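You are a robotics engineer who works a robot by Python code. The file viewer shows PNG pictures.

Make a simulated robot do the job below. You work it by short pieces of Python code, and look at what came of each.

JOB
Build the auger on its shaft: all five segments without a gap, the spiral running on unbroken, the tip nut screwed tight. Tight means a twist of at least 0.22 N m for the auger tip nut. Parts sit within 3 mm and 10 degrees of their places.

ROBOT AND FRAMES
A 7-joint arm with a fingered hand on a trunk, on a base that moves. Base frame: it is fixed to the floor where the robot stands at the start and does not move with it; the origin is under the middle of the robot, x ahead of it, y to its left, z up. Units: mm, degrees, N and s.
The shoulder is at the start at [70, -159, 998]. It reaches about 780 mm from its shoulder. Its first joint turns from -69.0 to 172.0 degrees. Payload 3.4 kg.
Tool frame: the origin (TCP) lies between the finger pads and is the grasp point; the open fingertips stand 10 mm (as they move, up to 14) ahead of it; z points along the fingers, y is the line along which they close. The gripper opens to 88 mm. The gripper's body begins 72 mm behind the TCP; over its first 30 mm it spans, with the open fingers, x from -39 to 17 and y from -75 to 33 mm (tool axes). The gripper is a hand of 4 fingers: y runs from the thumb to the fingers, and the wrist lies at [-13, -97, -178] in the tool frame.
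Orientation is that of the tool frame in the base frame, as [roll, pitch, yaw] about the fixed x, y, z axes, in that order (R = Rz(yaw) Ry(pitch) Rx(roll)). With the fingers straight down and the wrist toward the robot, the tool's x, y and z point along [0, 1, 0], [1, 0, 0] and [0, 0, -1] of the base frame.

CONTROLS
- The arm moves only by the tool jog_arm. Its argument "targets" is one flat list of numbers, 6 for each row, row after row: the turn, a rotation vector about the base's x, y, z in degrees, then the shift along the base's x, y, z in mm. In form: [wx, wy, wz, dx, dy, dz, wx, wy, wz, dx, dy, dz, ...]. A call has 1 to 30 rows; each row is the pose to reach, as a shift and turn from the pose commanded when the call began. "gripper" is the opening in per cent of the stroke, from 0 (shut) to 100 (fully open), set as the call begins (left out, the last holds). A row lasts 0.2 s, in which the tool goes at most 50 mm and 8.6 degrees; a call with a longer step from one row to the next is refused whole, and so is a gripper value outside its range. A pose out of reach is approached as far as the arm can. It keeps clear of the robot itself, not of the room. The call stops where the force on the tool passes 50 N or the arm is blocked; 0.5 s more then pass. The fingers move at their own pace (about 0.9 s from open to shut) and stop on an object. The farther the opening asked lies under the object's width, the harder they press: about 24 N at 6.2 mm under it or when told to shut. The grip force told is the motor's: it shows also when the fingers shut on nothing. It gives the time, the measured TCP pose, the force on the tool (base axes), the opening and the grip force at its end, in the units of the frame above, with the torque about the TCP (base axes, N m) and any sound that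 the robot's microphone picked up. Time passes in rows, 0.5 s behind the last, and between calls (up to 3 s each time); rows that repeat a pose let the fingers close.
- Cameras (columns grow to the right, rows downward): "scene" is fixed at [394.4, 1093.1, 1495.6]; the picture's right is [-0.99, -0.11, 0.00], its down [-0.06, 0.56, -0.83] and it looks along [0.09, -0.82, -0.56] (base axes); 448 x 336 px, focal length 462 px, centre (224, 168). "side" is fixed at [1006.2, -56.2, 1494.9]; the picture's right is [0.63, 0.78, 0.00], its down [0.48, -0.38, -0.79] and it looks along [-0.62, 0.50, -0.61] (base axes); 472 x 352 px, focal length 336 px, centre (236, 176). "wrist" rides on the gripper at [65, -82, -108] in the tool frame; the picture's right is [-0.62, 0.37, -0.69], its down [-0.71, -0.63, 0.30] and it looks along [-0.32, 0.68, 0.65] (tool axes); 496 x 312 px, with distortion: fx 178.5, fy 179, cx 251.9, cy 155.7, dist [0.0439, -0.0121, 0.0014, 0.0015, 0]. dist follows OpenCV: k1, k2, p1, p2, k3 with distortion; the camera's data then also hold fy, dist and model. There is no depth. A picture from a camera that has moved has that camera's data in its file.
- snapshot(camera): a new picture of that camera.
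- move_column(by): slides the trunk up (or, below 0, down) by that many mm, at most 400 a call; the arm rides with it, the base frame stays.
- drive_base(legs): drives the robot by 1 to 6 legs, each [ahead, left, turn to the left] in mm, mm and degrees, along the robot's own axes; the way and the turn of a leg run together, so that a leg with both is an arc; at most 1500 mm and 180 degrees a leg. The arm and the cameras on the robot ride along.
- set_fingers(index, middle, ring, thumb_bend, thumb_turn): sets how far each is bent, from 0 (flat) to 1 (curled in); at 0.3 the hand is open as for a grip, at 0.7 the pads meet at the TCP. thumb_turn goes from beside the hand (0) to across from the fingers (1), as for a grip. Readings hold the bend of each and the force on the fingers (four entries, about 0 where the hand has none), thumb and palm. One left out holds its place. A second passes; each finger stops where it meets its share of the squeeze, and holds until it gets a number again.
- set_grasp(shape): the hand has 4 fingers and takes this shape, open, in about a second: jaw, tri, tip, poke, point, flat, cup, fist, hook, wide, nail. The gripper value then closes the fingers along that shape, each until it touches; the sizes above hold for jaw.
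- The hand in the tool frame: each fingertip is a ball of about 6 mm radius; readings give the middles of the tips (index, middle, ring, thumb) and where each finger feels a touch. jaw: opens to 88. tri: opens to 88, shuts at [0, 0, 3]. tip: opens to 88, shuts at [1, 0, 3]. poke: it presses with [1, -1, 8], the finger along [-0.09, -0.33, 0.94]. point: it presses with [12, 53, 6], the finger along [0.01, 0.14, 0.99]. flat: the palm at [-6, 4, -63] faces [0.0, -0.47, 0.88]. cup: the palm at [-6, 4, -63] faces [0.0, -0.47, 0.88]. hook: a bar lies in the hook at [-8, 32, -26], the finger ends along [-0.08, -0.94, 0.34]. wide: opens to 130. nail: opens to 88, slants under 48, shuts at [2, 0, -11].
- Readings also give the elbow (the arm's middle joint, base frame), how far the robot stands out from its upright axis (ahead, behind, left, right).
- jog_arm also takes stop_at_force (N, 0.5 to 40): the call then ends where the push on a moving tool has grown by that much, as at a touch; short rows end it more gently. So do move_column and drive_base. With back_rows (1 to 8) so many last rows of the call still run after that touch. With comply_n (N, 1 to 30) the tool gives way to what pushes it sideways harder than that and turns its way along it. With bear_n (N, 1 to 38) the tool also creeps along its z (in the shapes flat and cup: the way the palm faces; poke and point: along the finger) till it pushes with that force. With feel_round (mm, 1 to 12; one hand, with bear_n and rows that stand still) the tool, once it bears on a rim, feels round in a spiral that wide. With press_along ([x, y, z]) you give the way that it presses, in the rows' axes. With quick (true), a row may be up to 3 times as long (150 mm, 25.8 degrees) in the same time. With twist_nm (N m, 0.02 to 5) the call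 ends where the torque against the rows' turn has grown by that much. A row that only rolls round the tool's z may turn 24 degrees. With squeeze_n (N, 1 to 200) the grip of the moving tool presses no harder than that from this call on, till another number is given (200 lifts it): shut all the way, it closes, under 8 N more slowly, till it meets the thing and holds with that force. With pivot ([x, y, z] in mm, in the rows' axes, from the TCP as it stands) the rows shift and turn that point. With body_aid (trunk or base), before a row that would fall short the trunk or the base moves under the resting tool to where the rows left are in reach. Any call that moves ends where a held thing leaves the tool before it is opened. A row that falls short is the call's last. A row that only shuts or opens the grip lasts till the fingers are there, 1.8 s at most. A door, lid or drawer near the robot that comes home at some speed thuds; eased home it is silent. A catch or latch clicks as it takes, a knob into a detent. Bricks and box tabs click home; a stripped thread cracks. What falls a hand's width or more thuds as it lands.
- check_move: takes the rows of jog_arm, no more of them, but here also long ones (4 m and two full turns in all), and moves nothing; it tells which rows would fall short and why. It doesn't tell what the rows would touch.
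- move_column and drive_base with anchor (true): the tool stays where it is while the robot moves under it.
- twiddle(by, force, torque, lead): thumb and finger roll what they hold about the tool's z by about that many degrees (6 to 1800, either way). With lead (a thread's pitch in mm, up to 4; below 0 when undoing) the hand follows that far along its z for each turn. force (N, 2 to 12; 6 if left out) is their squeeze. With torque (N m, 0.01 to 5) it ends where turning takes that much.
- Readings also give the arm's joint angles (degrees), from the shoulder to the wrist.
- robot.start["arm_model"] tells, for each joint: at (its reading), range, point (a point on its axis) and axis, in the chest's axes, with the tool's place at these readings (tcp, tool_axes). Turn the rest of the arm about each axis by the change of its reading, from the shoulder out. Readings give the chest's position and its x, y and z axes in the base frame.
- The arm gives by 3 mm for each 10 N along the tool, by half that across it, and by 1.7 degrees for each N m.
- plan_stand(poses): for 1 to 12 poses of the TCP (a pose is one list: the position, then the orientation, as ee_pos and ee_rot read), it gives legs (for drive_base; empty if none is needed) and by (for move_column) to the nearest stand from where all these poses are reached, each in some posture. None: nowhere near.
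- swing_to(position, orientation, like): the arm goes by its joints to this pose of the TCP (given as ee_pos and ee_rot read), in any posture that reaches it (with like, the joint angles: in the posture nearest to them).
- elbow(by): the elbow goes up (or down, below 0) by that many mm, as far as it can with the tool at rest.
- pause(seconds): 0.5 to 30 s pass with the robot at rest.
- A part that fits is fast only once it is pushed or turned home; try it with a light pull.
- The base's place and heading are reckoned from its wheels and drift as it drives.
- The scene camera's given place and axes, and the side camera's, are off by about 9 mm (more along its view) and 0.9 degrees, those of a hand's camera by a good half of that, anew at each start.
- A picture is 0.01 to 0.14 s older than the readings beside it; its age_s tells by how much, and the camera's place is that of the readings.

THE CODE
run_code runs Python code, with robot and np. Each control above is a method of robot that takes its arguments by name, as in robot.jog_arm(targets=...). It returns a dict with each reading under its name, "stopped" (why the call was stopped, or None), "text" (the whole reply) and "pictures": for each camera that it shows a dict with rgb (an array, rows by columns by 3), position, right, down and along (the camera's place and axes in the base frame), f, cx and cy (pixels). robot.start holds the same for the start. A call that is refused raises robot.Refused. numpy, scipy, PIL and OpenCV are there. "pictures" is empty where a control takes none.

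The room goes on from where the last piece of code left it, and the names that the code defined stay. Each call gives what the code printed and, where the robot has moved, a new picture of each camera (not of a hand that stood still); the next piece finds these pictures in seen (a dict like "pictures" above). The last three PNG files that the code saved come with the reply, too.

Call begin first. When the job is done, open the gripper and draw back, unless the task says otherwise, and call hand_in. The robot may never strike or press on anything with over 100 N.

Request:
begin()

```text
The code runs in /workdir/runs/start0.
time: 0.0
ee_pos: [263.1, 208.0, 1189.5]
ee_rot: [180.0, -0.1, 89.9]
contact_force: [-0.3, 0.6, 0.0]
ft_torque: [0.01, 0.0, 0.02]
opening: 87.7
gripper_force: 0.1
shape: jaw
bend: [0.3, 0.3, 0.3, 0.3, 0.97]
finger forces: [0.0, 0.0, 0.0, 0.0, 0.1, 0.0]
fingertips: [[4.8, 48.8, 1.6], [-9.8, 50.0, 3.1], [-23.3, 50.0, -0.5], [-0.5, -50.0, 1.6]]
joint angles: [153.5, -13.2, 107.0, 61.3, 108.8, 110.6, -98.1]
elbow: [180.9, -67.7, 1240.5]
trunk travel left (down, up): [-620.0, 220.0]
robot x, y, heading: [-0.8, -1.9, 0.2]
stands out: [327.0, 225.0, 292.0, 222.0]
chest position: [0.6, 0.0, 997.9]
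chest axes: [[1.0, 0.0, 0.0], [0.0, 1.0, 0.0], [0.0, 0.0, 1.0]]
at 0 s; pictures: scene, wrist, side
```

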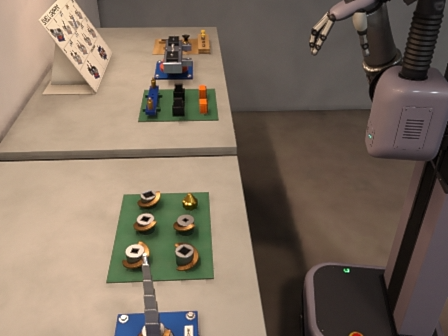

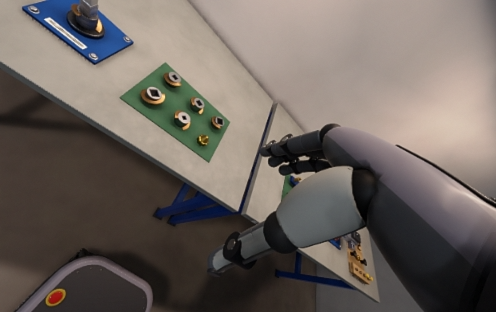

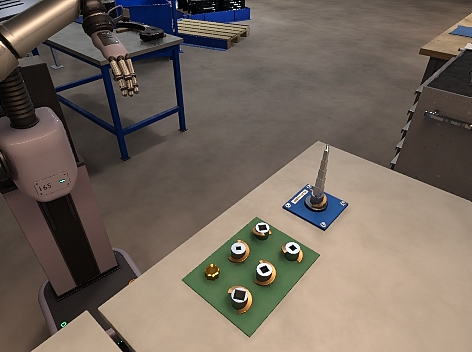

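```python
import cv2, json
from PIL import Image
s=robot.start
for k,v in s.items():
    if k not in('pictures',): print(k, v if k!='text' else '')
for c,p in s['pictures'].items():
    print(c,{k:v for k,v in p.items() if k!='rgb'})
def crop(p,x0,y0,x1,y1,sc,name):
    im=p['rgb'] if isinstance(p,dict) else p
    a=im[y0:y1,x0:x1]
    a=cv2.resize(a,None,fx=sc,fy=sc,interpolation=cv2.INTER_CUBIC)
    Image.fromarray(a).save(name)
crop(s['pictures']['scene'],90,175,230,336,6,'a.png')
crop(s['pictures']['side'],170,130,360,345,5,'b.png')
crop(s['pictures']['wrist'],0,0,250,170,4,'c.png')
```

```text
stopped None
text 
time 0.0
ee_pos [263.1, 208.0, 1189.5]
ee_rot [180.0, -0.1, 89.9]
contact_force [-0.3, 0.6, 0.0]
ft_torque [0.01, 0.0, 0.02]
opening 87.7
gripper_force 0.1
shape jaw
bend [0.3, 0.3, 0.3, 0.3, 0.97]
finger forces [0.0, 0.0, 0.0, 0.0, 0.1, 0.0]
fingertips [[4.8, 48.8, 1.6], [-9.8, 50.0, 3.1], [-23.3, 50.0, -0.5], [-0.5, -50.0, 1.6]]
joint angles [153.5, -13.2, 107.0, 61.3, 108.8, 110.6, -98.1]
elbow [180.9, -67.7, 1240.5]
trunk travel left (down, up) [-620.0, 220.0]
robot x, y, heading [-0.8, -1.9, 0.2]
stands out [327.0, 225.0, 292.0, 222.0]
chest position [0.6, 0.0, 997.9]
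chest axes [[1.0, 0.0, 0.0], [0.0, 1.0, 0.0], [0.0, 0.0, 1.0]]
arm_model {'at': [153.48, -13.19, 107.0, 61.27, 108.8, 110.62, -98.1], 'range': [[-66.0, 170.0], [-23.0, 147.0], [-147.0, 147.0], [2.0, 144.0], [-164.0, 164.0], [-115.0, 115.0], [-172.0, 172.0]], 'point': [[70.0, -92.1, 0.3], [70.0, -158.8, 0.3], [106.5, -139.6, 73.4], [181.4, -68.3, 242.1], [187.3, 11.2, 298.7], [166.2, 195.3, 370.6], [199.3, 195.3, 326.7]], 'axis': [[0.0, -1.0, 0.0], [0.8948, 0.0, -0.4466], [0.4348, 0.2281, 0.8712], [-0.8259, -0.2847, 0.4867], [-0.1059, 0.9261, 0.3621], [-0.7904, 0.1426, -0.5958], [0.602, 0.0007, -0.7985]], 'slides': [False, False, False, False, False, False, False], 'tcp': [263.2, 208.1, 192.9], 'tool_axes': [[0.0009, 1.0, 0.0016], [1.0, -0.0009, 0.0002], [0.0002, 0.0016, -1.0]]}
scene {'position': array([ 394.4, 1093.1, 1495.6]), 'right': array([-0.9934, -0.1143,  0.    ]), 'down': array([-0.064 ,  0.5559, -0.8288]), 'along': array([ 0.0948, -0.8234, -0.5595]), 'f': 461.6, 'cx': 224.0, 'cy': 168.0, 'age_s': 0.084}
wrist {'position': array([ 181.2,  272.1, 1299.4]), 'right': array([ 0.368 , -0.6204,  0.6925]), 'down': array([-0.6297, -0.7143, -0.3052]), 'along': array([ 0.6841, -0.3238, -0.6536]), 'f': 178.5, 'cx': 251.9, 'cy': 155.7, 'fy': 179.0, 'dist': array([ 0.0439, -0.0121,  0.0014,  0.0015,  0.    ]), 'model': 'radial', 'age_s': 0.04}
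side {'position': array([1006.2,  -56.2, 1494.9]), 'right': array([0.6277, 0.7785, 0.    ]), 'down': array([ 0.476 , -0.3838, -0.7913]), 'along': array([-0.616 ,  0.4967, -0.6115]), 'f': 336.4, 'cx': 236.0, 'cy': 176.0, 'age_s': 0.116}
at 0 s; pictures: a.png, b.png, c.png
```

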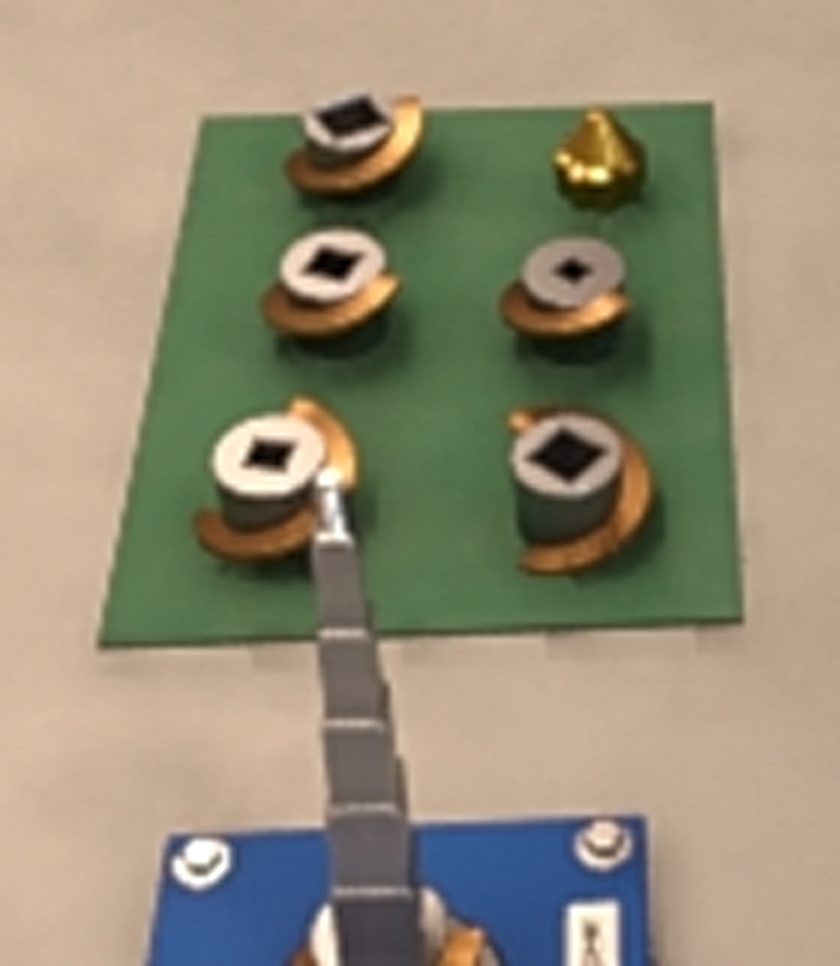

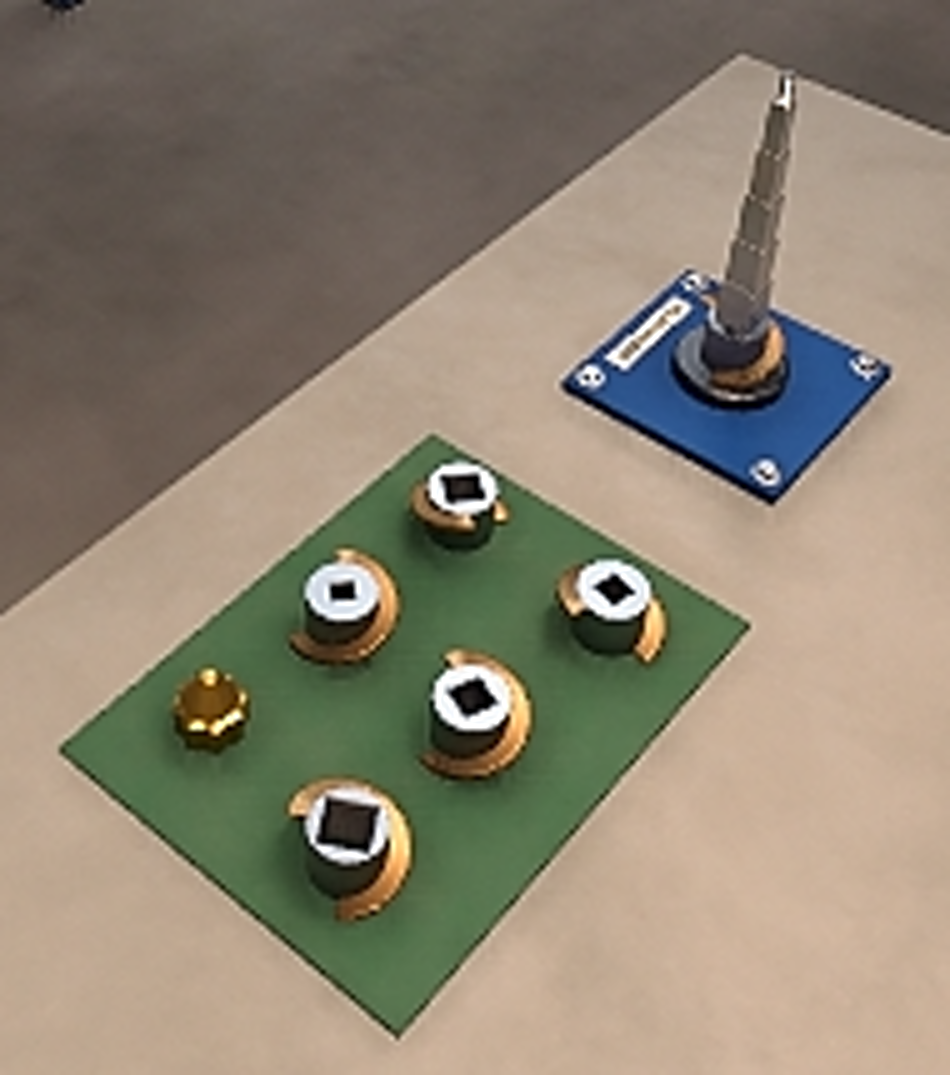

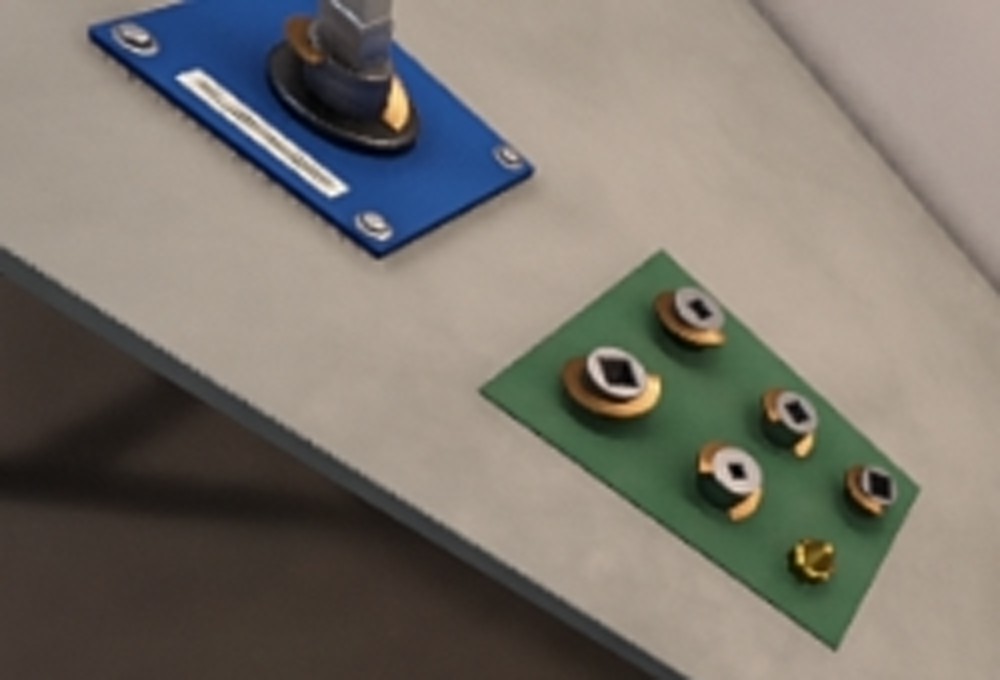

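```python
from scipy.spatial.transform import Rotation as Rot
from scipy.optimize import least_squares
np.set_printoptions(precision=2,suppress=True,linewidth=160)
def camR(p): return np.array([p['right'],p['down'],p['along']],float)
def Kd(p):
    K=np.array([[p['f'],0,p['cx']],[0,p.get('fy',p['f']),p['cy']],[0,0,1]],float)
    d=np.array(p.get('dist',np.zeros(5)),float)
    return K,d
def proj(p,X):
    X=np.atleast_2d(np.array(X,float))
    Y=(X-p['position'])@camR(p).T
    K,d=Kd(p)
    x=Y[:,0]/Y[:,2];y=Y[:,1]/Y[:,2];r2=x*x+y*y
    f=1+d[0]*r2+d[1]*r2**2+d[4]*r2**3
    xd=x*f+2*d[2]*x*y+d[3]*(r2+2*x*x); yd=y*f+d[2]*(r2+2*y*y)+2*d[3]*x*y
    return np.c_[K[0,0]*xd+K[0,2],K[1,1]*yd+K[1,2]]
def ray(p,uv):
    K,d=Kd(p)
    n=cv2.undistortPointsIter(np.array([[uv]],float),K,d,None,None,(3,50,1e-9))[0,0]
    v=np.array([n[0],n[1],1])@camR(p)
    return v/np.linalg.norm(v)
def onz(p,uv,z):
    v=ray(p,uv);return p['position']+v*(z-p['position'][2])/v[2]
def tri(obs):
    A=np.zeros((3,3));b=np.zeros(3)
    for p,uv in obs:
        v=ray(p,uv);M=np.eye(3)-np.outer(v,v);A+=M;b+=M@p['position']
    X=np.linalg.solve(A,b)
    return X,[np.round(proj(p,X)[0]-uv,1) for p,uv in obs]
P0=s['pictures']
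sc=lambda u,v:(P0['scene'],(90+u/6,175+v/6))
sd=lambda u,v:(P0['side'],(170+u/5,130+v/5))
wr=lambda u,v:(P0['wrist'],(u/4,v/4))
pts={'A(big)':[sc(350,115),sd(347,822),wr(877,484)],
'B':[sc(333,263),sd(472,697),wr(797,410)],
'C':[sc(270,455),sd(613,588),wr(700,308)],
'D(small)':[sc(573,270),sd(342,591),wr(737,470)],
'E':[sc(566,455),sd(462,487),wr(617,371)],
'nut':[sc(597,112),sd(209,675)],
'tip':[sc(328,478),sd(787,76)],
'mat1':[sc(100,645),sd(750,625),wr(662,250)],
'mat2':[sc(743,622),sd(433,433),wr(481,390)],
'mat3':[sc(712,102),sd(60,748),wr(836,650)],
'mat4':[sc(203,117),sd(399,1038),wr(920,488)],
'bolt1':[sc(200,860),sd(765,470),wr(510,154)],
'bolt2':[sc(603,840),sd(590,376),wr(373,222)],
}
for k,o in pts.items(): print(k,*tri(o))
```

```text
A(big) [674.63 225.24 818.13] [array([ 1.8, -1. ]), array([1.5, 1.3]), array([-0.2, -0.3])]
B [659.16 316.24 817.98] [array([ 1.5, -1. ]), array([1.4, 0.8]), array([-0.2, -0. ])]
C [654.25 419.84 817.71] [array([ 1.7, -0.5]), array([1.5, 0.4]), array([0.2, 0.1])]
D(small) [568.2  308.33 816.36] [array([ 1.8, -0.8]), array([1. , 1.1]), array([-0.1, -0.4])]
E [551.97 407.56 816.4 ] [array([ 2.1, -0.2]), array([1.2, 0.5]), array([ 0.7, -0.1])]
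nut [574.34 221.69 825.5 ] [array([ 1.6, -0.9]), array([1.6, 0.9])]
tip [ 566.04  615.46 1008.12] [array([ 0.9, -0.4]), array([0.5, 0.2])]
mat1 [699.17 481.96 784.33] [array([ 1.7, -0.2]), array([1.4, 0.1]), array([0.3, 0.3])]
mat2 [485.68 445.42 782.74] [array([ 2. , -0.3]), array([0.7, 0.6]), array([ 0.6, -0.5])]
mat3 [537.28 151.88 783.7 ] [array([ 2. , -1.6]), array([0.2, 2. ]), array([-0.8, -1.3])]
mat4 [751.43 189.77 785.13] [array([ 1.4, -1.4]), array([1.1, 1.6]), array([-0.7, -0.4])]
bolt1 [635.63 570.75 794.43] [array([2.4, 0. ]), array([ 1.8, -0.3]), array([1., 1.])]
bolt2 [514.49 549.92 793.04] [array([2.5, 0.8]), array([ 1.1, -0.3]), array([2.3, 0.9])]
at 0 s; pictures: none, as the robot has not moved
```

```python
for uv in [(237,156),(250,240),(264,335),(236,146),(217,28)]:
    print(uv,onz(P0['scene'],uv,782))
for uv in [(319,141),(170,253),(98,308),(472,200)]:
    print(uv,onz(P0['side'],uv,782))
am=s['arm_model']
AT=np.array(am['at']);RNG=np.array(am['range']);PT=np.array(am['point']);AX=np.array(am['axis']);AX/=np.linalg.norm(AX,axis=1)[:,None]
T0=np.array(am['tcp']);RT0=np.array(am['tool_axes']).T
def fk(q,allp=False):
    R=np.eye(3);t=np.zeros(3);ps=[]
    for i in range(7):
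        ps.append(R@PT[i]+t)
        Ri=Rot.from_rotvec(AX[i]*np.radians(q[i]-AT[i])).as_matrix()
        ti=PT[i]-Ri@PT[i]
        t=R@ti+t;R=R@Ri
    if allp: return R@T0+t,R@RT0,np.array(ps)
    return R@T0+t,R@RT0
print(fk(AT,True))
print(fk(np.zeros(7),True))
crop(P0['scene'],0,0,230,130,5,'a.png')
crop(P0['side'],0,0,236,352,3,'b.png')
crop(P0['scene'],224,0,448,336,3,'c.png')
```

```text
(237, 156) [485.25 -22.59 782.  ]
(250, 240) [424.3  323.19 782.  ]
(264, 335) [382.41 568.13 782.  ]
(236, 146) [493.24 -77.3  782.  ]
(217, 28) [  693.79 -1200.26   782.  ]
(319, 141) [318.25 925.52 782.  ]
(170, 253) [439.39 174.15 782.  ]
(98, 308) [475.22 -35.52 782.  ]
(472, 200) [ 854.99 1027.6   782.  ]
(array([263.2, 208.1, 192.9]), array([[ 0.,  1.,  0.],
       [ 1., -0.,  0.],
       [ 0.,  0., -1.]]), array([[  70. ,  -92.1,    0.3],
       [  70. , -158.8,    0.3],
       [ 106.5, -139.6,   73.4],
       [ 181.4,  -68.3,  242.1],
       [ 187.3,   11.2,  298.7],
       [ 166.2,  195.3,  370.6],
       [ 199.3,  195.3,  326.7]]))
(array([  40.45, -146.22, -771.98]), array([[-0. ,  0.8, -0.6],
       [ 1. ,  0. , -0. ],
       [ 0. , -0.6, -0.8]]), array([[  70.  ,  -92.1 ,    0.3 ],
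       [  70.  , -158.8 ,    0.3 ],
       [  69.98, -158.75,  -83.63],
       [  41.37, -158.81, -279.42],
       [  69.95, -158.78, -372.92],
       [  69.96, -158.87, -571.69],
       [  70.  , -158.87, -626.67]]))
at 0 s; pictures: a.png, b.png, c.png
```

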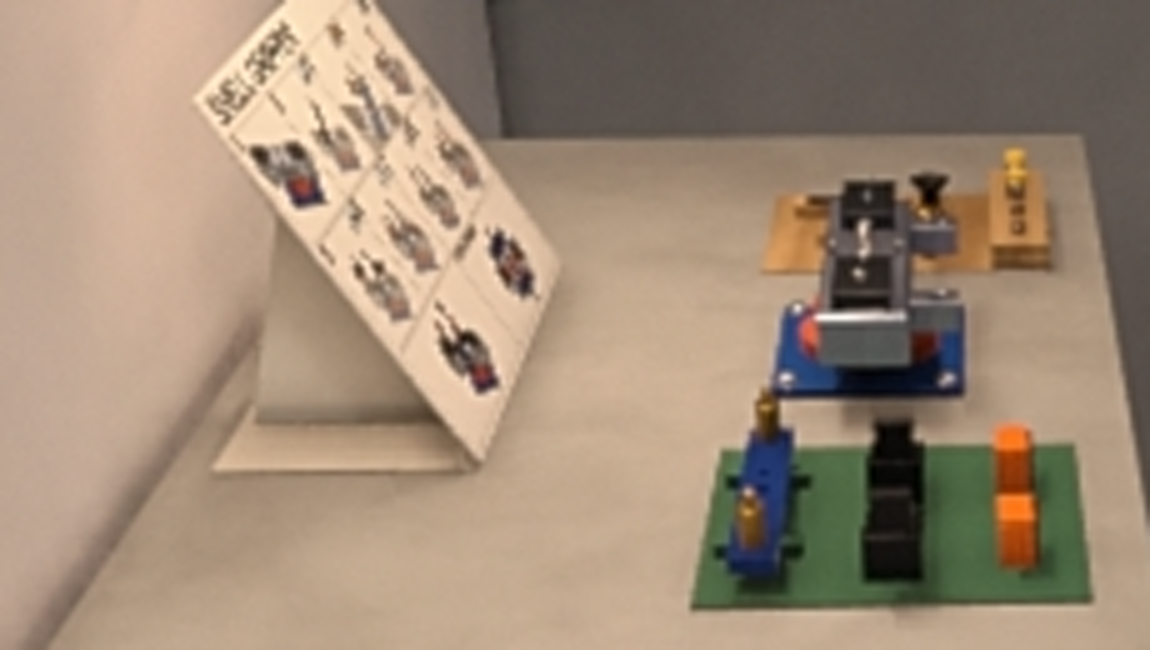

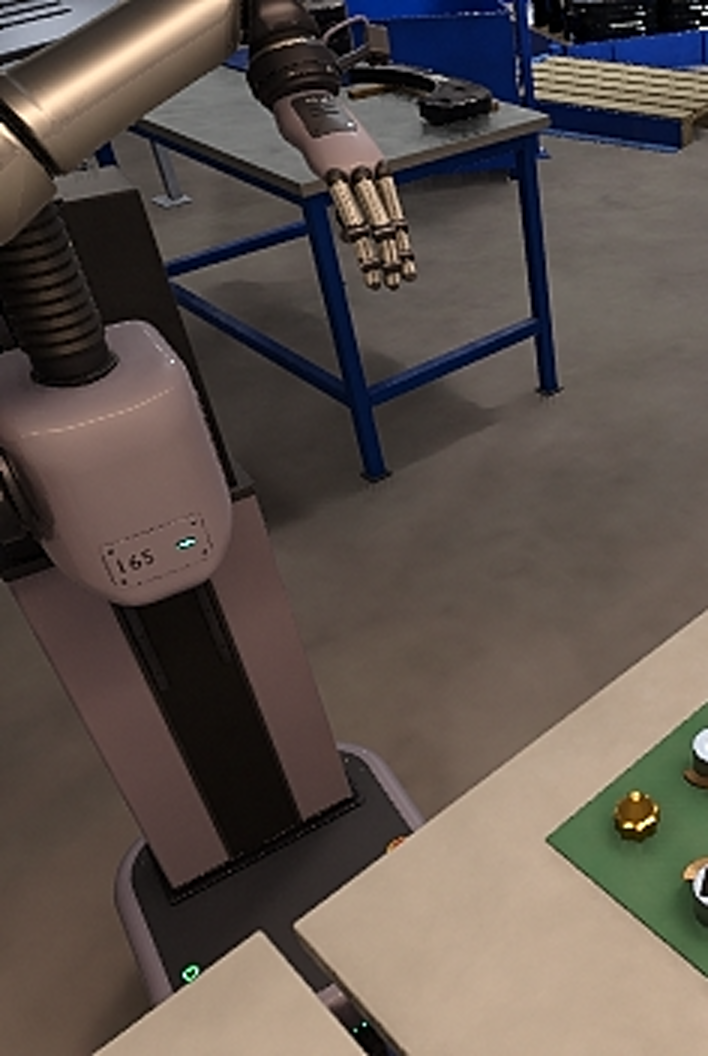

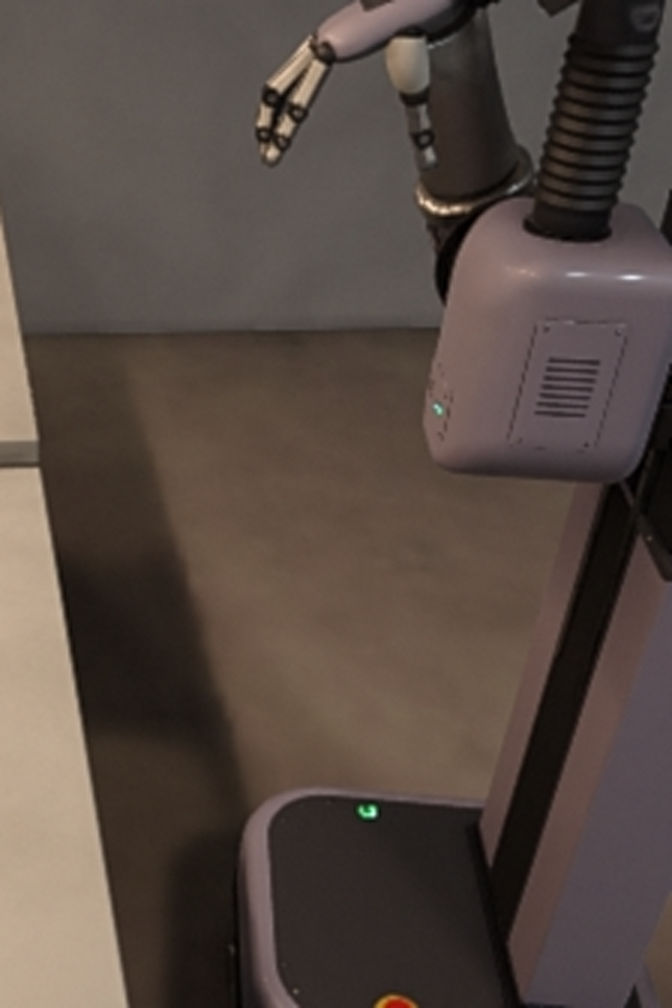

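```python
def Rside(az,tilt):
    # tool z at azimuth az, tilted down by tilt; tool x upward
    a=np.radians(az);t=np.radians(tilt)
    z=np.array([np.cos(a)*np.cos(t),np.sin(a)*np.cos(t),-np.sin(t)])
    x=np.array([np.cos(a)*np.sin(t),np.sin(a)*np.sin(t),np.cos(t)])
    return np.c_[x,np.cross(z,x),z]
def rodr(a,th):
    K=np.array([[0,-a[2],a[1]],[a[2],0,-a[0]],[-a[1],a[0],0]])
    return np.eye(3)+np.sin(th)*K+(1-np.cos(th))*K@K
def fkj(q):
    R=np.eye(3);t=np.zeros(3);ps=[];ax=[]
    for i in range(7):
        ps.append(R@PT[i]+t);ax.append(R@AX[i])
        Ri=rodr(AX[i],np.radians(q[i]-AT[i]))
        t=R@(PT[i]-Ri@PT[i])+t;R=R@Ri
    p=R@T0+t;ps=np.array(ps);ax=np.array(ax)
    J=np.vstack([np.cross(ax,p-ps).T,ax.T*200])
    return p,R@RT0,J,ps
def ik(p,R,q0,qpref=None,n=80):
    q=np.array(q0,float)
    if qpref is None: qpref=q.copy()
    for it in range(n):
        pp,RR,J,ps=fkj(q)
        e=np.r_[p-pp,200*Rot.from_matrix(R@RR.T).as_rotvec()]
        Ji=J.T@np.linalg.inv(J@J.T+100*np.eye(6))
        dq=np.degrees(Ji@e)
        if it<n-15: dq+=0.1*(np.eye(7)-Ji@J)@(qpref-q)
        m=np.abs(dq).max()
        if m>15:dq*=15/m
        q=np.clip(q+dq,RNG[:,0]+3,RNG[:,1]-3)
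    pp,RR,J,ps=fkj(q)
    return q,np.linalg.norm(np.r_[p-pp,200*Rot.from_matrix(R@RR.T).as_rotvec()]),ps
qn=np.array([30,35,0,70,0,0,0.])
for name,(u,v,z) in {'A':(703,105,808),'E':(614,305,808),'C':(717,300,808),'shaftlo':(664,508,840),'shafthi':(664,508,1040)}.items():
    print(name)
    for az in range(-30,151,30):
        p=np.array([u-130,v-480,z-1150.])
        q,e,ps=ik(p,Rside(az,40),qn)
        print('  ',az,np.round(q),round(e,1),np.round(ps[3]+[130,480,1150]))
```

```text
A
   -30 [91. 33. 36. 74. 53. 76. 23.] 0.0 [ 445.  184. 1130.]
   0 [95. 49. 33. 90. 19. 60. 20.] 0.0 [ 397.  121. 1144.]
   30 [ 88.  66.  45.  87. -16.  31.  14.] 0.0 [ 331.   74. 1125.]
   60 [167. 127.  -3.  75. -86. -34.  14.] 197.9 [189. 100. 977.]
   90 [ 62.  39.  43.   5.  38. -73. -48.] 17.2 [ 392.  161. 1023.]
   120 [ 72.  42.  38.  20.  26. -85. -65.] 85.2 [ 402.  147. 1063.]
   150 [  69.   33.   37.    5.   15. -106.  -79.] 135.9 [ 420.  185. 1040.]
E
   -30 [ 86.  17.  48.  93.  60. 103.  44.] 0.0 [ 471.  257. 1114.]
   0 [ 84.  34.  48. 112.  25.  98.  29.] 0.0 [ 441.  183. 1106.]
   30 [ 84.  53.  45. 119.  -7.  74.  10.] 0.0 [ 380.  109. 1111.]
   60 [ 83.  69.  49. 113. -32.  34.   3.] 0.0 [ 319.   69. 1116.]
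   90 [ 61.  71.  80.  95.   0. -13. -51.] 0.0 [ 301.   66. 1088.]
   120 [ 80.  54.  55.  69.   3. -51. -58.] 0.0 [ 380.  110. 1103.]
   150 [ 74.  25.  38.  24.  13. -92. -69.] 0.0 [ 444.  218. 1057.]
C
   -30 [82. 10. 51. 63. 59. 93. 24.] 0.0 [ 474.  295. 1093.]
   0 [89. 24. 44. 89. 35. 80. 22.] 0.0 [ 463.  226. 1125.]
   30 [90. 41. 42. 98.  4. 59. 12.] 0.0 [ 424.  153. 1129.]
   60 [ 81.  55.  56.  91. -27.  22.   7.] 0.0 [ 375.  106. 1107.]
   90 [ 72.  52.  69.  66.   6. -25. -46.] 0.0 [ 383.  119. 1082.]
   120 [ 68.  21.  41.   7.  26. -79. -52.] 14.2 [ 439.  236. 1028.]
   150 [ 76.  23.  43.  20.  11. -89. -66.] 75.4 [ 452.  231. 1064.]
shaftlo
   -30 [ 73. -20.  64.  40.  56. 111.  22.] 0.0 [ 440.  441. 1065.]
   0 [ 81.  -2.  60.  80.  43. 103.  21.] 0.0 [ 473.  356. 1094.]
   30 [ 85.  13.  55. 101.  22.  86.  11.] 0.0 [ 475.  279. 1112.]
   60 [ 89.  28.  50. 107.   1.  56.   0.] 0.0 [ 457.  209. 1129.]
   90 [ 85.  38.  57.  97. -20.  15.  -7.] 0.0 [ 432.  166. 1115.]
   120 [ 81.  32.  63.  72.  -4. -29. -39.] 0.0 [ 446.  195. 1100.]
   150 [ 73.   0.  36.  10.  20. -84. -53.] 3.0 [ 462.  338. 1049.]
shafthi
   -30 [114. -17.  54.  63.  95. 112.  21.] 2.4 [ 444.  427. 1241.]
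   0 [110.   3.  69.  95.  65. 109.  13.] 0.0 [ 467.  331. 1237.]
   30 [117.  19.  63. 116.  50.  86.   1.] 0.0 [ 448.  255. 1265.]
   60 [129.  30.  47. 122.  35.  48.  -9.] 0.0 [ 409.  198. 1293.]
   90 [132.  34.  36. 111.   5.   7.  -0.] 0.0 [ 395.  180. 1296.]
   120 [114.  37.  54.  88.  -7. -33. -14.] 0.0 [ 424.  171. 1230.]
   150 [105.  18.  53.  51.   4. -75. -35.] 0.0 [ 469.  257. 1203.]
at 0 s; pictures: none, as the robot has not moved
```

```python
print(onz(P0['side'],(127,160),0),onz(P0['side'],(183,131),0),onz(P0['side'],(143,272),250),onz(P0['scene'],(304,280),250))
def show(r,keys=('stopped','time','ee_pos','ee_rot','contact_force','ft_torque','opening','gripper_force','finger forces','joint angles')):
    print({k:r.get(k) for k in keys})
r=robot.move_column(by=150);print(r['text'])
r=robot.drive_base(legs=[[0,0,9.8],[0,450,0],[150,0,0]]);print(r['text'])
```

```text
[-1187.26   628.14     0.  ] [-1295.56  1201.42     0.  ] [ 34.31 199.45 250.  ] [242.27 -66.91 250.  ]
time: 2.3
ee_pos: [263.5, 207.2, 1339.8]
ee_rot: [180.0, -0.1, 89.9]
contact_force: [-0.4, -0.7, 0.8]
ft_torque: [0.0, 0.01, 0.05]
opening: 87.7
gripper_force: 0.1
shape: jaw
bend: [0.3, 0.3, 0.3, 0.3, 0.97]
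finger forces: [0.0, 0.0, 0.0, 0.0, 0.0, 0.0]
fingertips: [[4.8, 48.8, 1.6], [-9.8, 50.0, 3.1], [-23.3, 50.0, -0.5], [-0.5, -50.0, 1.6]]
joint angles: [153.4, -13.1, 107.0, 61.5, 108.8, 110.6, -98.0]
elbow: [180.9, -68.7, 1389.7]
trunk travel left (down, up): [-770.0, 70.0]
robot x, y, heading: [-0.8, -1.9, 0.2]
stands out: [327.0, 225.0, 292.0, 222.0]
chest position: [-0.3, -0.2, 1146.3]
chest axes: [[1.0, 0.0, 0.0], [0.0, 1.0, 0.0001], [0.0, -0.0001, 1.0]]
time: 7.1
ee_pos: [298.7, 724.0, 1339.1]
ee_rot: [-179.9, -0.1, 99.3]
contact_force: [0.8, 0.2, 0.7]
ft_torque: [-0.01, 0.02, -0.01]
opening: 87.8
gripper_force: 0.1
shape: jaw
bend: [0.3, 0.3, 0.3, 0.3, 0.97]
finger forces: [0.0, 0.0, 0.1, 0.1, 0.1, 0.0]
fingertips: [[4.8, 48.8, 1.6], [-9.8, 50.0, 3.1], [-23.3, 50.0, -0.5], [-0.5, -50.0, 1.6]]
joint angles: [153.5, -13.2, 107.0, 61.2, 108.8, 110.7, -98.2]
elbow: [263.3, 436.5, 1390.8]
trunk travel left (down, up): [-769.0, 71.0]
robot x, y, heading: [68.7, 472.7, 9.5]
stands out: [329.0, 256.0, 292.0, 265.0]
chest position: [73.1, 476.4, 1147.0]
chest axes: [[0.9865, 0.1637, -0.001], [-0.1637, 0.9865, 0.0], [0.001, 0.0001, 1.0]]
at 7 s; pictures: scene, wrist, side
```

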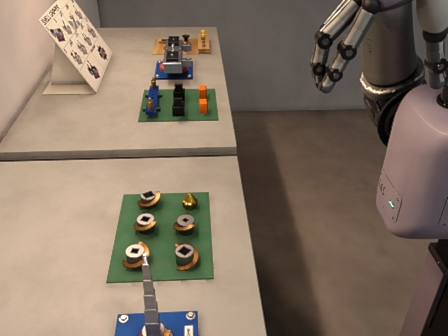

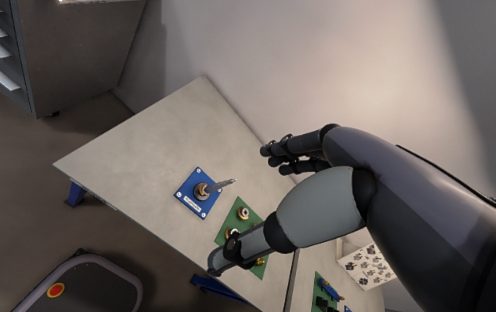

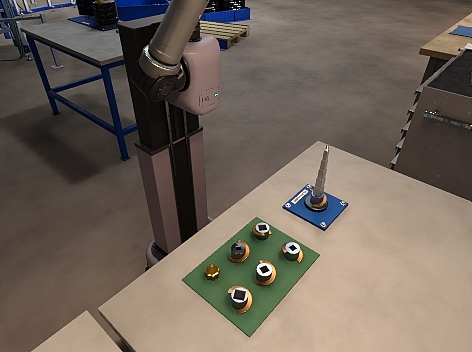

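```python
import pickle,os
S={'r':r}
def upd(r):
    S['r']=r;return r
def pose(r=None):
    r=r or S['r']
    return np.array(r['ee_pos'],float),Rot.from_euler('xyz',r['ee_rot'],degrees=True).as_matrix()
def eul(R): return [float(v) for v in Rot.from_matrix(R).as_euler('xyz',degrees=True)]
def chest():
    r=S['r'];return np.array(r['chest position']),np.array(r['chest axes']).T
def ikw(p,R,q0=None,qpref=None):
    c,Rc=chest()
    if q0 is None:q0=S['r']['joint angles']
    q,e,ps=ik(Rc.T@(np.array(p)-c),Rc.T@R,q0,qpref)
    return q,e,ps@Rc.T+c
def swing(p,R,like=None):
    kw={}
    if like is not None: kw['like']=[float(v) for v in like]
    return upd(robot.swing_to(position=[float(v) for v in p],orientation=eul(R),**kw))
p=np.array([560,420,1150.]);R=Rside(60,40)
q,e,ps=ikw(p,R,qn);print(q,e,ps)
r=swing(p,R,q);print(r['text'])
```

```text
[167.    14.68  -3.05 141.    21.39   9.31  26.38] 186.22624990020847 [[ 157.23  397.   1147.23]
 [ 168.15  331.2  1147.23]
 [ 189.74  313.27 1226.33]
 [ 267.69  274.34 1403.99]
 [ 331.85  294.84 1333.12]
 [ 412.84  341.37 1157.67]
 [ 442.69  350.51 1112.41]]
time: 7.9
ee_pos: [296.3, 724.4, 1339.4]
ee_rot: [-180.0, -0.1, 99.4]
contact_force: [-0.2, 0.1, 0.0]
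ft_torque: [-0.02, -0.01, 0.01]
opening: 87.8
gripper_force: 0.0
shape: jaw
bend: [0.3, 0.3, 0.3, 0.3, 0.97]
finger forces: [0.1, 0.1, 0.0, 0.1, 0.0, 0.0]
fingertips: [[4.8, 48.8, 1.6], [-9.8, 50.0, 3.1], [-23.3, 50.0, -0.5], [-0.5, -50.0, 1.6]]
joint angles: [153.5, -13.1, 107.0, 61.3, 108.8, 110.6, -98.1]
elbow: [263.3, 436.5, 1390.8]
trunk travel left (down, up): [-769.0, 71.0]
robot x, y, heading: [68.8, 472.7, 9.5]
stands out: [327.0, 256.0, 292.0, 265.0]
chest position: [70.6, 476.6, 1145.4]
chest axes: [[0.9865, 0.1637, 0.0003], [-0.1637, 0.9865, -0.0002], [-0.0003, 0.0001, 1.0]]
stops so far: 1
stopped: the arm was blocked (arm near the robot's body); the commanded pose is now the measured one
at 8 s; pictures: scene, wrist, side
```

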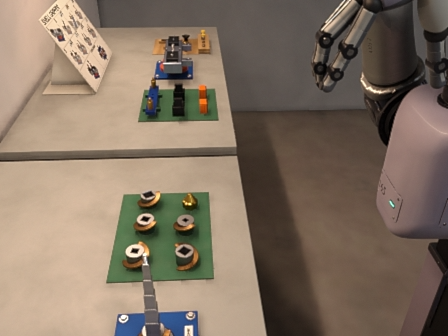

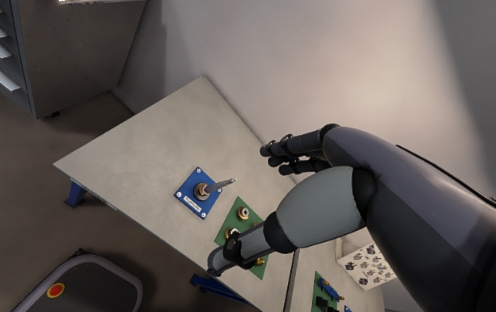

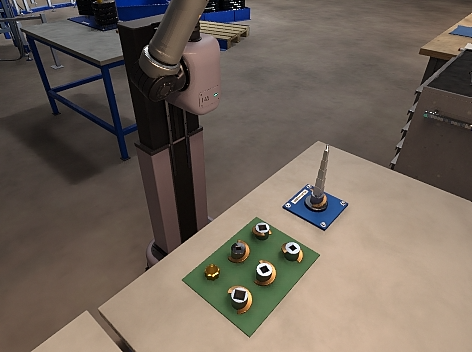

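```python
def rows_to(p1,R1,step=30,rstep=6,p0=None,R0=None,nmin=1):
    if p0 is None: p0,R0=pose()
    d=np.array(p1,float)-p0; w=Rot.from_matrix(R1@R0.T).as_rotvec(degrees=True)
    n=int(max(nmin,np.ceil(np.linalg.norm(d)/step),np.ceil(np.linalg.norm(w)/rstep)))
    return [np.r_[w*(i+1)/n,d*(i+1)/n] for i in range(n)]
def flat(rows): return [float(v) for r_ in rows for v in r_]
def ikbest(p,R,qpref=qn,n=12):
    rs=np.random.RandomState(0);best=None
    for i in range(n):
        q0=np.array([85,45,50,100,0,40,0.])+ (rs.randn(7)*25 if i else 0)
        q,e,ps=ikw(p,R,q0,qpref)
        c=e*10+np.linalg.norm(q-qpref)
        if best is None or c<best[0]:best=(c,q,e,ps)
    return best[1:]
qn=np.array([80,40,50,95,0,30,0.])
for p in ([560,420,1150.],[650,450,1100.],[650,450,1050.]):
    print(p,ikbest(np.array(p),Rside(60,40))[:2])
p0,R0=pose()
print(robot.check_move(targets=flat(rows_to([550,550,1250],R0)))['text'])
print(robot.check_move(targets=flat(rows_to([650,450,1120],Rside(60,40))))['text'])
```

```text
[560, 420, 1150.0] (array([128.47,  76.67,  75.48, 137.2 ,  62.56,  66.33, -54.51]), np.float64(1.2809542721027677e-13))
[650, 450, 1100.0] (array([160.27,  22.58,  10.29, 119.9 ,  29.53,  19.69,  12.14]), np.float64(2.3971762090426483e-13))
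[650, 450, 1050.0] (array([149.35,  33.85,  17.45, 121.14,  26.91,  30.64,   3.56]), np.float64(3.2783876758009226e-13))
every row is in reach
fingertips at the last pose, as now bent (base frame): [[598.0, 562.0, 1249.0], [601.0, 548.0, 1248.0], [604.0, 534.0, 1251.0], [501.0, 541.0, 1250.0]]
every row is in reach
fingertips at the last pose, as now bent (base frame): [[695.0, 428.0, 1123.0], [692.0, 421.0, 1112.0], [686.0, 411.0, 1103.0], [608.0, 474.0, 1120.0]]
at 8 s; pictures: scene, wrist, side
```

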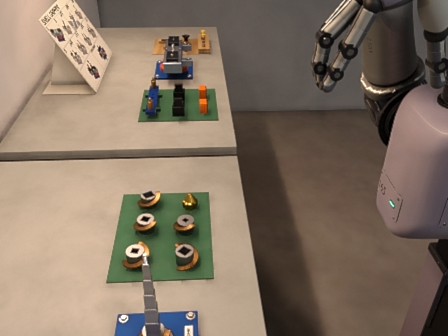

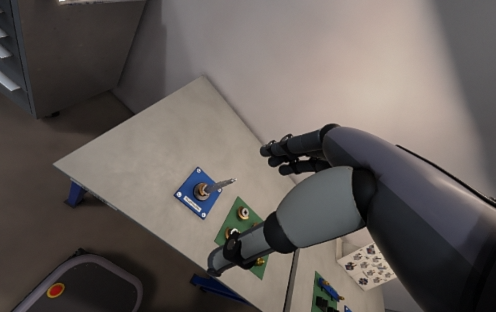

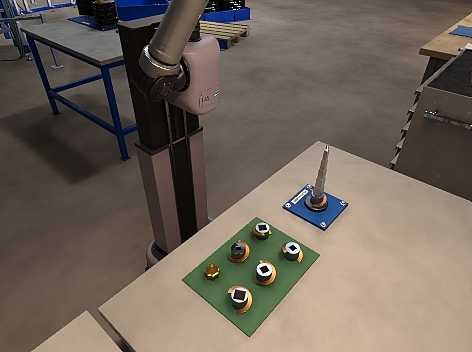

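```python
def go(p1,R1=None,step=30,rstep=6,chk=True,hold=1,**kw):
    if R1 is None:R1=pose()[1]
    rows=rows_to(p1,R1,step,rstep)
    if len(rows)+hold>30:
        p0,R0=pose();m=rows[27]
        r=go(p0+m[3:],Rot.from_rotvec(m[:3],degrees=True).as_matrix()@R0,step*1.01,rstep*1.01,chk,0,**kw)
        if r['stopped']:return r
        return go(p1,R1,step,rstep,chk,hold,**kw)
    if chk:
        t=robot.check_move(targets=flat(rows))['text']
        if 'every row is in reach' not in t: raise RuntimeError(t)
    rows=rows+[rows[-1]]*hold
    r=upd(robot.jog_arm(targets=flat(rows),**kw))
    if r['stopped']:print('STOPPED',r['stopped'])
    return r
r=go([550,550,1280]);show(r)
r=go([660,420,1100],Rside(60,40));print(r['text'])
```

```text
{'stopped': None, 'time': 11.5, 'ee_pos': [552.0, 548.3, 1280.7], 'ee_rot': [-180.0, -0.1, 99.4], 'contact_force': [-0.5, -0.6, 1.0], 'ft_torque': [-0.02, -0.01, 0.0], 'opening': 87.8, 'gripper_force': 0.0, 'finger forces': [0.0, 0.0, 0.0, 0.0, 0.0, 0.0], 'joint angles': [134.0, 24.9, 90.5, 82.6, 95.9, 94.2, -121.9]}
time: 14.5
ee_pos: [658.5, 418.8, 1098.0]
ee_rot: [179.6, -49.9, 60.3]
contact_force: [0.1, 0.3, 0.5]
ft_torque: [0.04, -0.03, 0.02]
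opening: 87.8
gripper_force: 0.0
shape: jaw
bend: [0.3, 0.3, 0.3, 0.3, 0.97]
finger forces: [0.1, 0.0, 0.0, 0.0, 0.1, 0.0]
fingertips: [[4.8, 48.8, 1.6], [-9.8, 50.0, 3.1], [-23.3, 50.0, -0.5], [-0.5, -50.0, 1.6]]
joint angles: [110.8, 67.6, 77.2, 118.8, 51.5, 53.6, -56.4]
elbow: [331.8, 105.1, 1187.2]
joints allow a turn about the tool's z of: [290.0, -230.0]
trunk travel left (down, up): [-769.0, 71.0]
robot x, y, heading: [68.8, 472.8, 9.5]
stands out: [622.0, 256.0, 257.0, 476.0]
chest position: [71.6, 473.6, 1147.3]
chest axes: [[0.9865, 0.1636, -0.0005], [-0.1636, 0.9865, 0.0015], [0.0007, -0.0014, 1.0]]
stops so far: 1
at 15 s; pictures: scene, wrist, side
```

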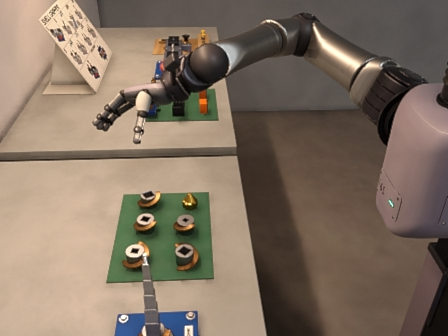

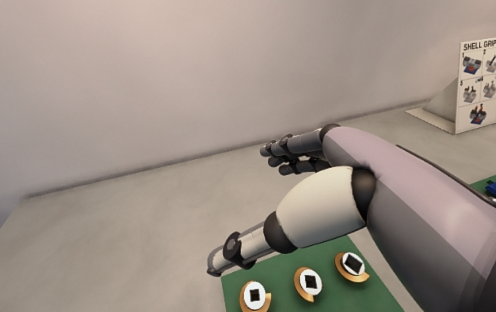

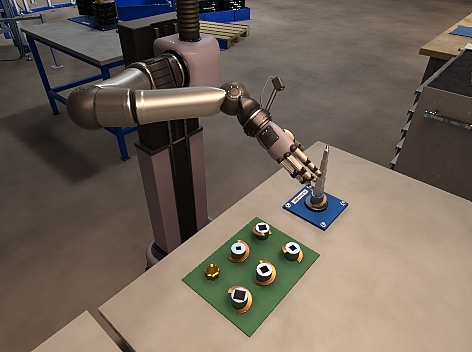

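```python
V=[]
def snap(tag='',cam='wrist'):
    r=robot.snapshot(camera=cam)
    p=dict(r['pictures'][cam]);p['tag']=tag
    if 'ee_pos' in r: 
        p['ee']=pose(r)
    else: p['ee']=pose()
    p['q']=S['r']['joint angles']
    V.append(p);return p
CAM=np.array([65,-82,-108.])
SEG={'A':[674.6,225.2],'B':[659.2,316.2],'C':[654.3,419.8],'D':[568.2,308.3],'E':[552,407.6],'N':[574.3,221.7]}
Rt=Rside(99.5,90)
r=go([700,330,950],Rt);show(r)
p=snap('top0');print({k:v for k,v in p.items() if k!='rgb'})
print(robot.snapshot(camera='wrist')['text'])
crop(p,0,0,496,312,2.5,'a.png')
```

```text
{'stopped': None, 'time': 17.4, 'ee_pos': [699.6, 331.0, 953.0], 'ee_rot': [-179.7, -0.2, 99.4], 'contact_force': [0.2, -0.1, -0.9], 'ft_torque': [0.0, -0.01, 0.0], 'opening': 87.8, 'gripper_force': 0.1, 'finger forces': [0.0, 0.0, 0.0, 0.0, 0.1, 0.1], 'joint angles': [107.8, 57.0, 63.7, 91.1, 75.3, 48.6, -137.6]}
{'position': array([ 610.1,  382.2, 1063.5]), 'right': array([ 0.47, -0.55,  0.69]), 'down': array([-0.51, -0.81, -0.3 ]), 'along': array([ 0.72, -0.21, -0.66]), 'f': 178.5, 'cx': 251.9, 'cy': 155.7, 'fy': 179.0, 'dist': array([ 0.04, -0.01,  0.  ,  0.  ,  0.  ]), 'model': 'radial', 'age_s': 0.025, 'tag': 'top0', 'ee': (array([699.6, 331. , 953. ]), array([[-0.16,  0.99, -0.01],
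       [ 0.99,  0.16,  0.  ],
       [ 0.  , -0.01, -1.  ]])), 'q': [107.8, 57.0, 63.7, 91.1, 75.3, 48.6, -137.6]}
taken
at 17 s; pictures: scene, wrist, side, a.png
```

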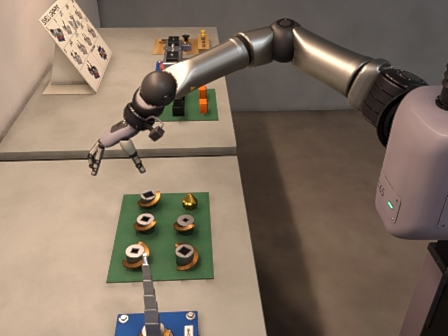

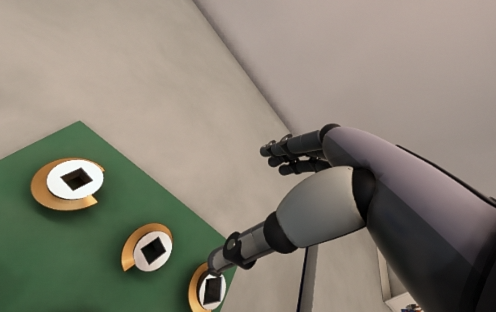

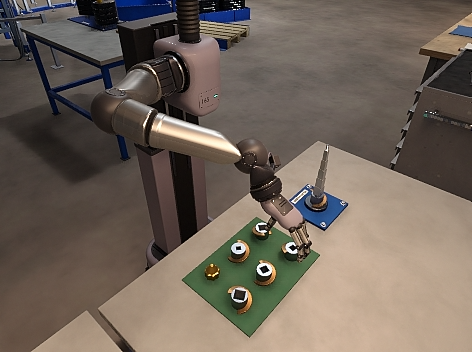

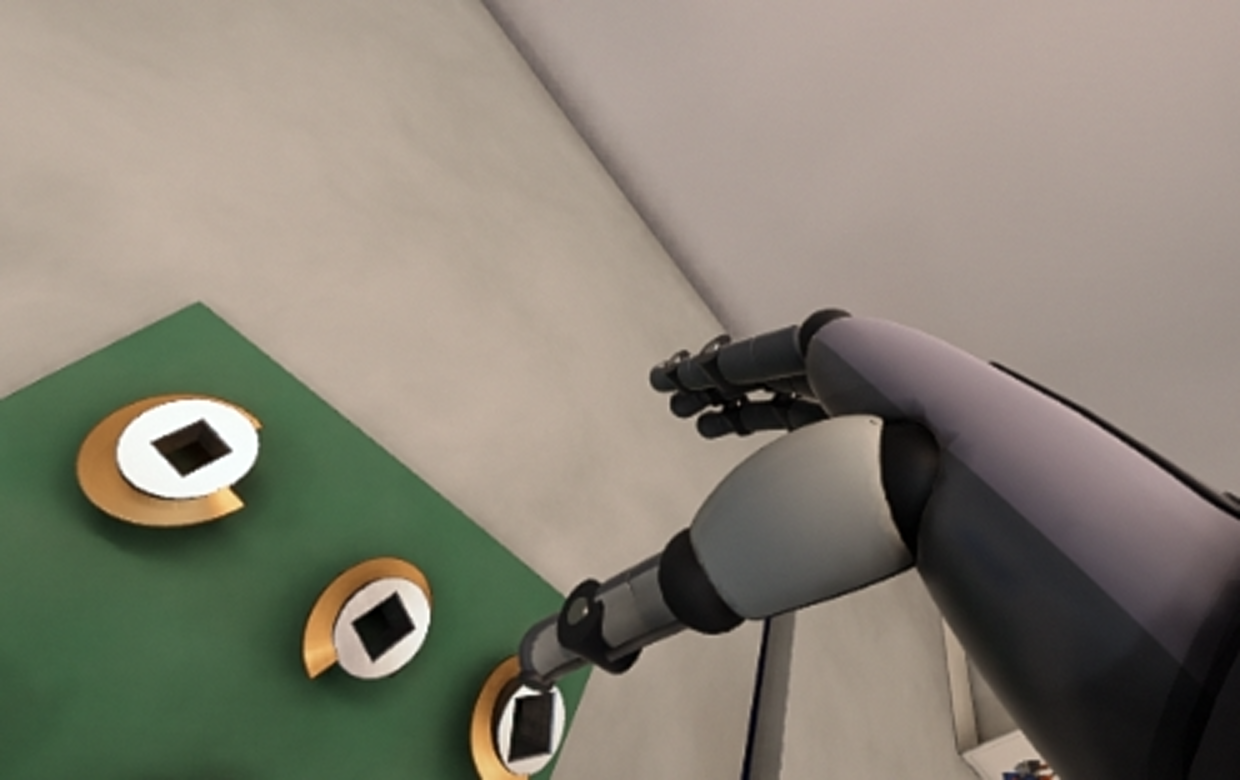

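```python
def ortho(p,c,z,half=45,sc=5):
    n=int(2*half*sc);g=(np.arange(n)+.5)/sc-half
    X,Y=np.meshgrid(c[0]+g,c[1]-g)   # right=+x, up=+y
    uv=proj(p,np.c_[X.ravel(),Y.ravel(),np.full(n*n,z)]).astype(np.float32)
    return cv2.remap(p['rgb'],uv[:,0].reshape(n,n),uv[:,1].reshape(n,n),cv2.INTER_CUBIC)
def tile(ims,nc,name):
    h=max(i.shape[0] for i in ims);w=max(i.shape[1] for i in ims)
    nr=-(-len(ims)//nc);o=np.zeros((nr*h,nc*w,3),np.uint8)
    for k,i in enumerate(ims):o[k//nc*h:k//nc*h+i.shape[0],k%nc*w:k%nc*w+i.shape[1]]=i
    Image.fromarray(o).save(name)
TV={}
for k in 'CBANDE':
    c=np.array(SEG[k]);cam=np.r_[c+[-22,-2],975.]
    r=go(cam-Rt@CAM,Rt,hold=2)
    if r['stopped']:break
    TV[k]=snap('top'+k);print(k,r['ee_pos'],r['joint angles'])
tile([ortho(TV[k],SEG[k],817) for k in TV],3,'a.png')
```

```text
C [726.2, 366.9, 869.1] [93.7, 46.1, 64.6, 79.4, 66.9, 39.6, -129.8]
B [727.8, 264.8, 866.2] [93.9, 56.5, 63.2, 75.0, 81.3, 33.1, -152.3]
Traceback (most recent call last):
  File "code10", line 15, in <module>
    r=go(cam-Rt@CAM,Rt,hold=2)
  File "code8", line 12, in go
    if 'every row is in reach' not in t: raise RuntimeError(t)
                                         ^^^^^^^^^^^^^^^^^^^^^
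RuntimeError: would fall short: row 3, 4 (row 3: joint 7 at its end (1 is at the shoulder); short by 3.0 mm and 0.0 degrees; another posture of the arm reaches the last pose; with body_aid the robot looks for a place from which the rows are in reach)
fingertips at the last pose, as now bent (base frame): [[791.0, 185.0, 863.0], [794.0, 172.0, 862.0], [797.0, 158.0, 865.0], [694.0, 164.0, 864.0]]
at 20 s; pictures: scene, wrist, side
```

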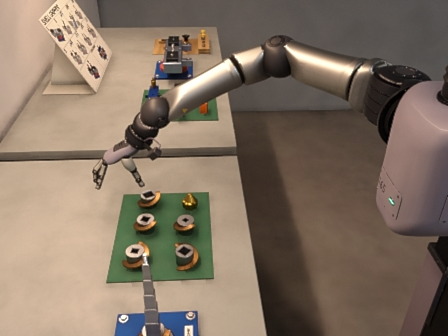

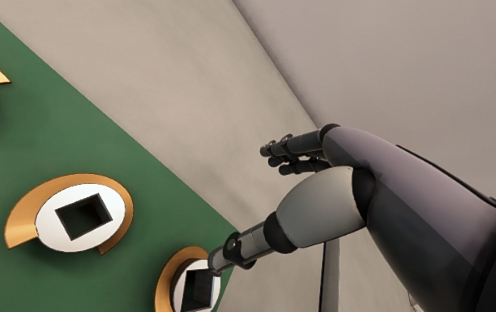

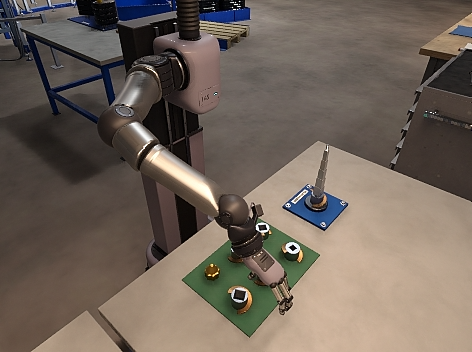

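```python
Rt=Rside(50,90)
for k in 'ANDE':
    c=np.array(SEG[k]);cam=np.r_[c-(Rt@[-2,22,0])[:2],975.]
    r=go(cam-Rt@CAM,Rt,hold=2)
    if r['stopped']:break
    TV[k]=snap('top'+k);print(k,r['ee_pos'],r['joint angles'])
tile([ortho(TV[k],SEG[k],817) for k in 'ABCDEN'],3,'a.png')
```

```text
A [679.7, 138.6, 864.7] [101.1, 67.0, 56.6, 84.7, 56.2, 56.8, -96.1]
N [579.5, 135.0, 866.2] [107.4, 87.5, 54.1, 110.2, 45.4, 65.9, -92.7]
D [574.7, 222.5, 867.5] [106.4, 76.2, 53.1, 118.0, 44.8, 74.7, -77.0]
E [558.7, 319.9, 867.9] [100.6, 60.5, 58.5, 122.1, 48.0, 84.9, -60.4]
at 27 s; pictures: scene, wrist, side, a.png
```

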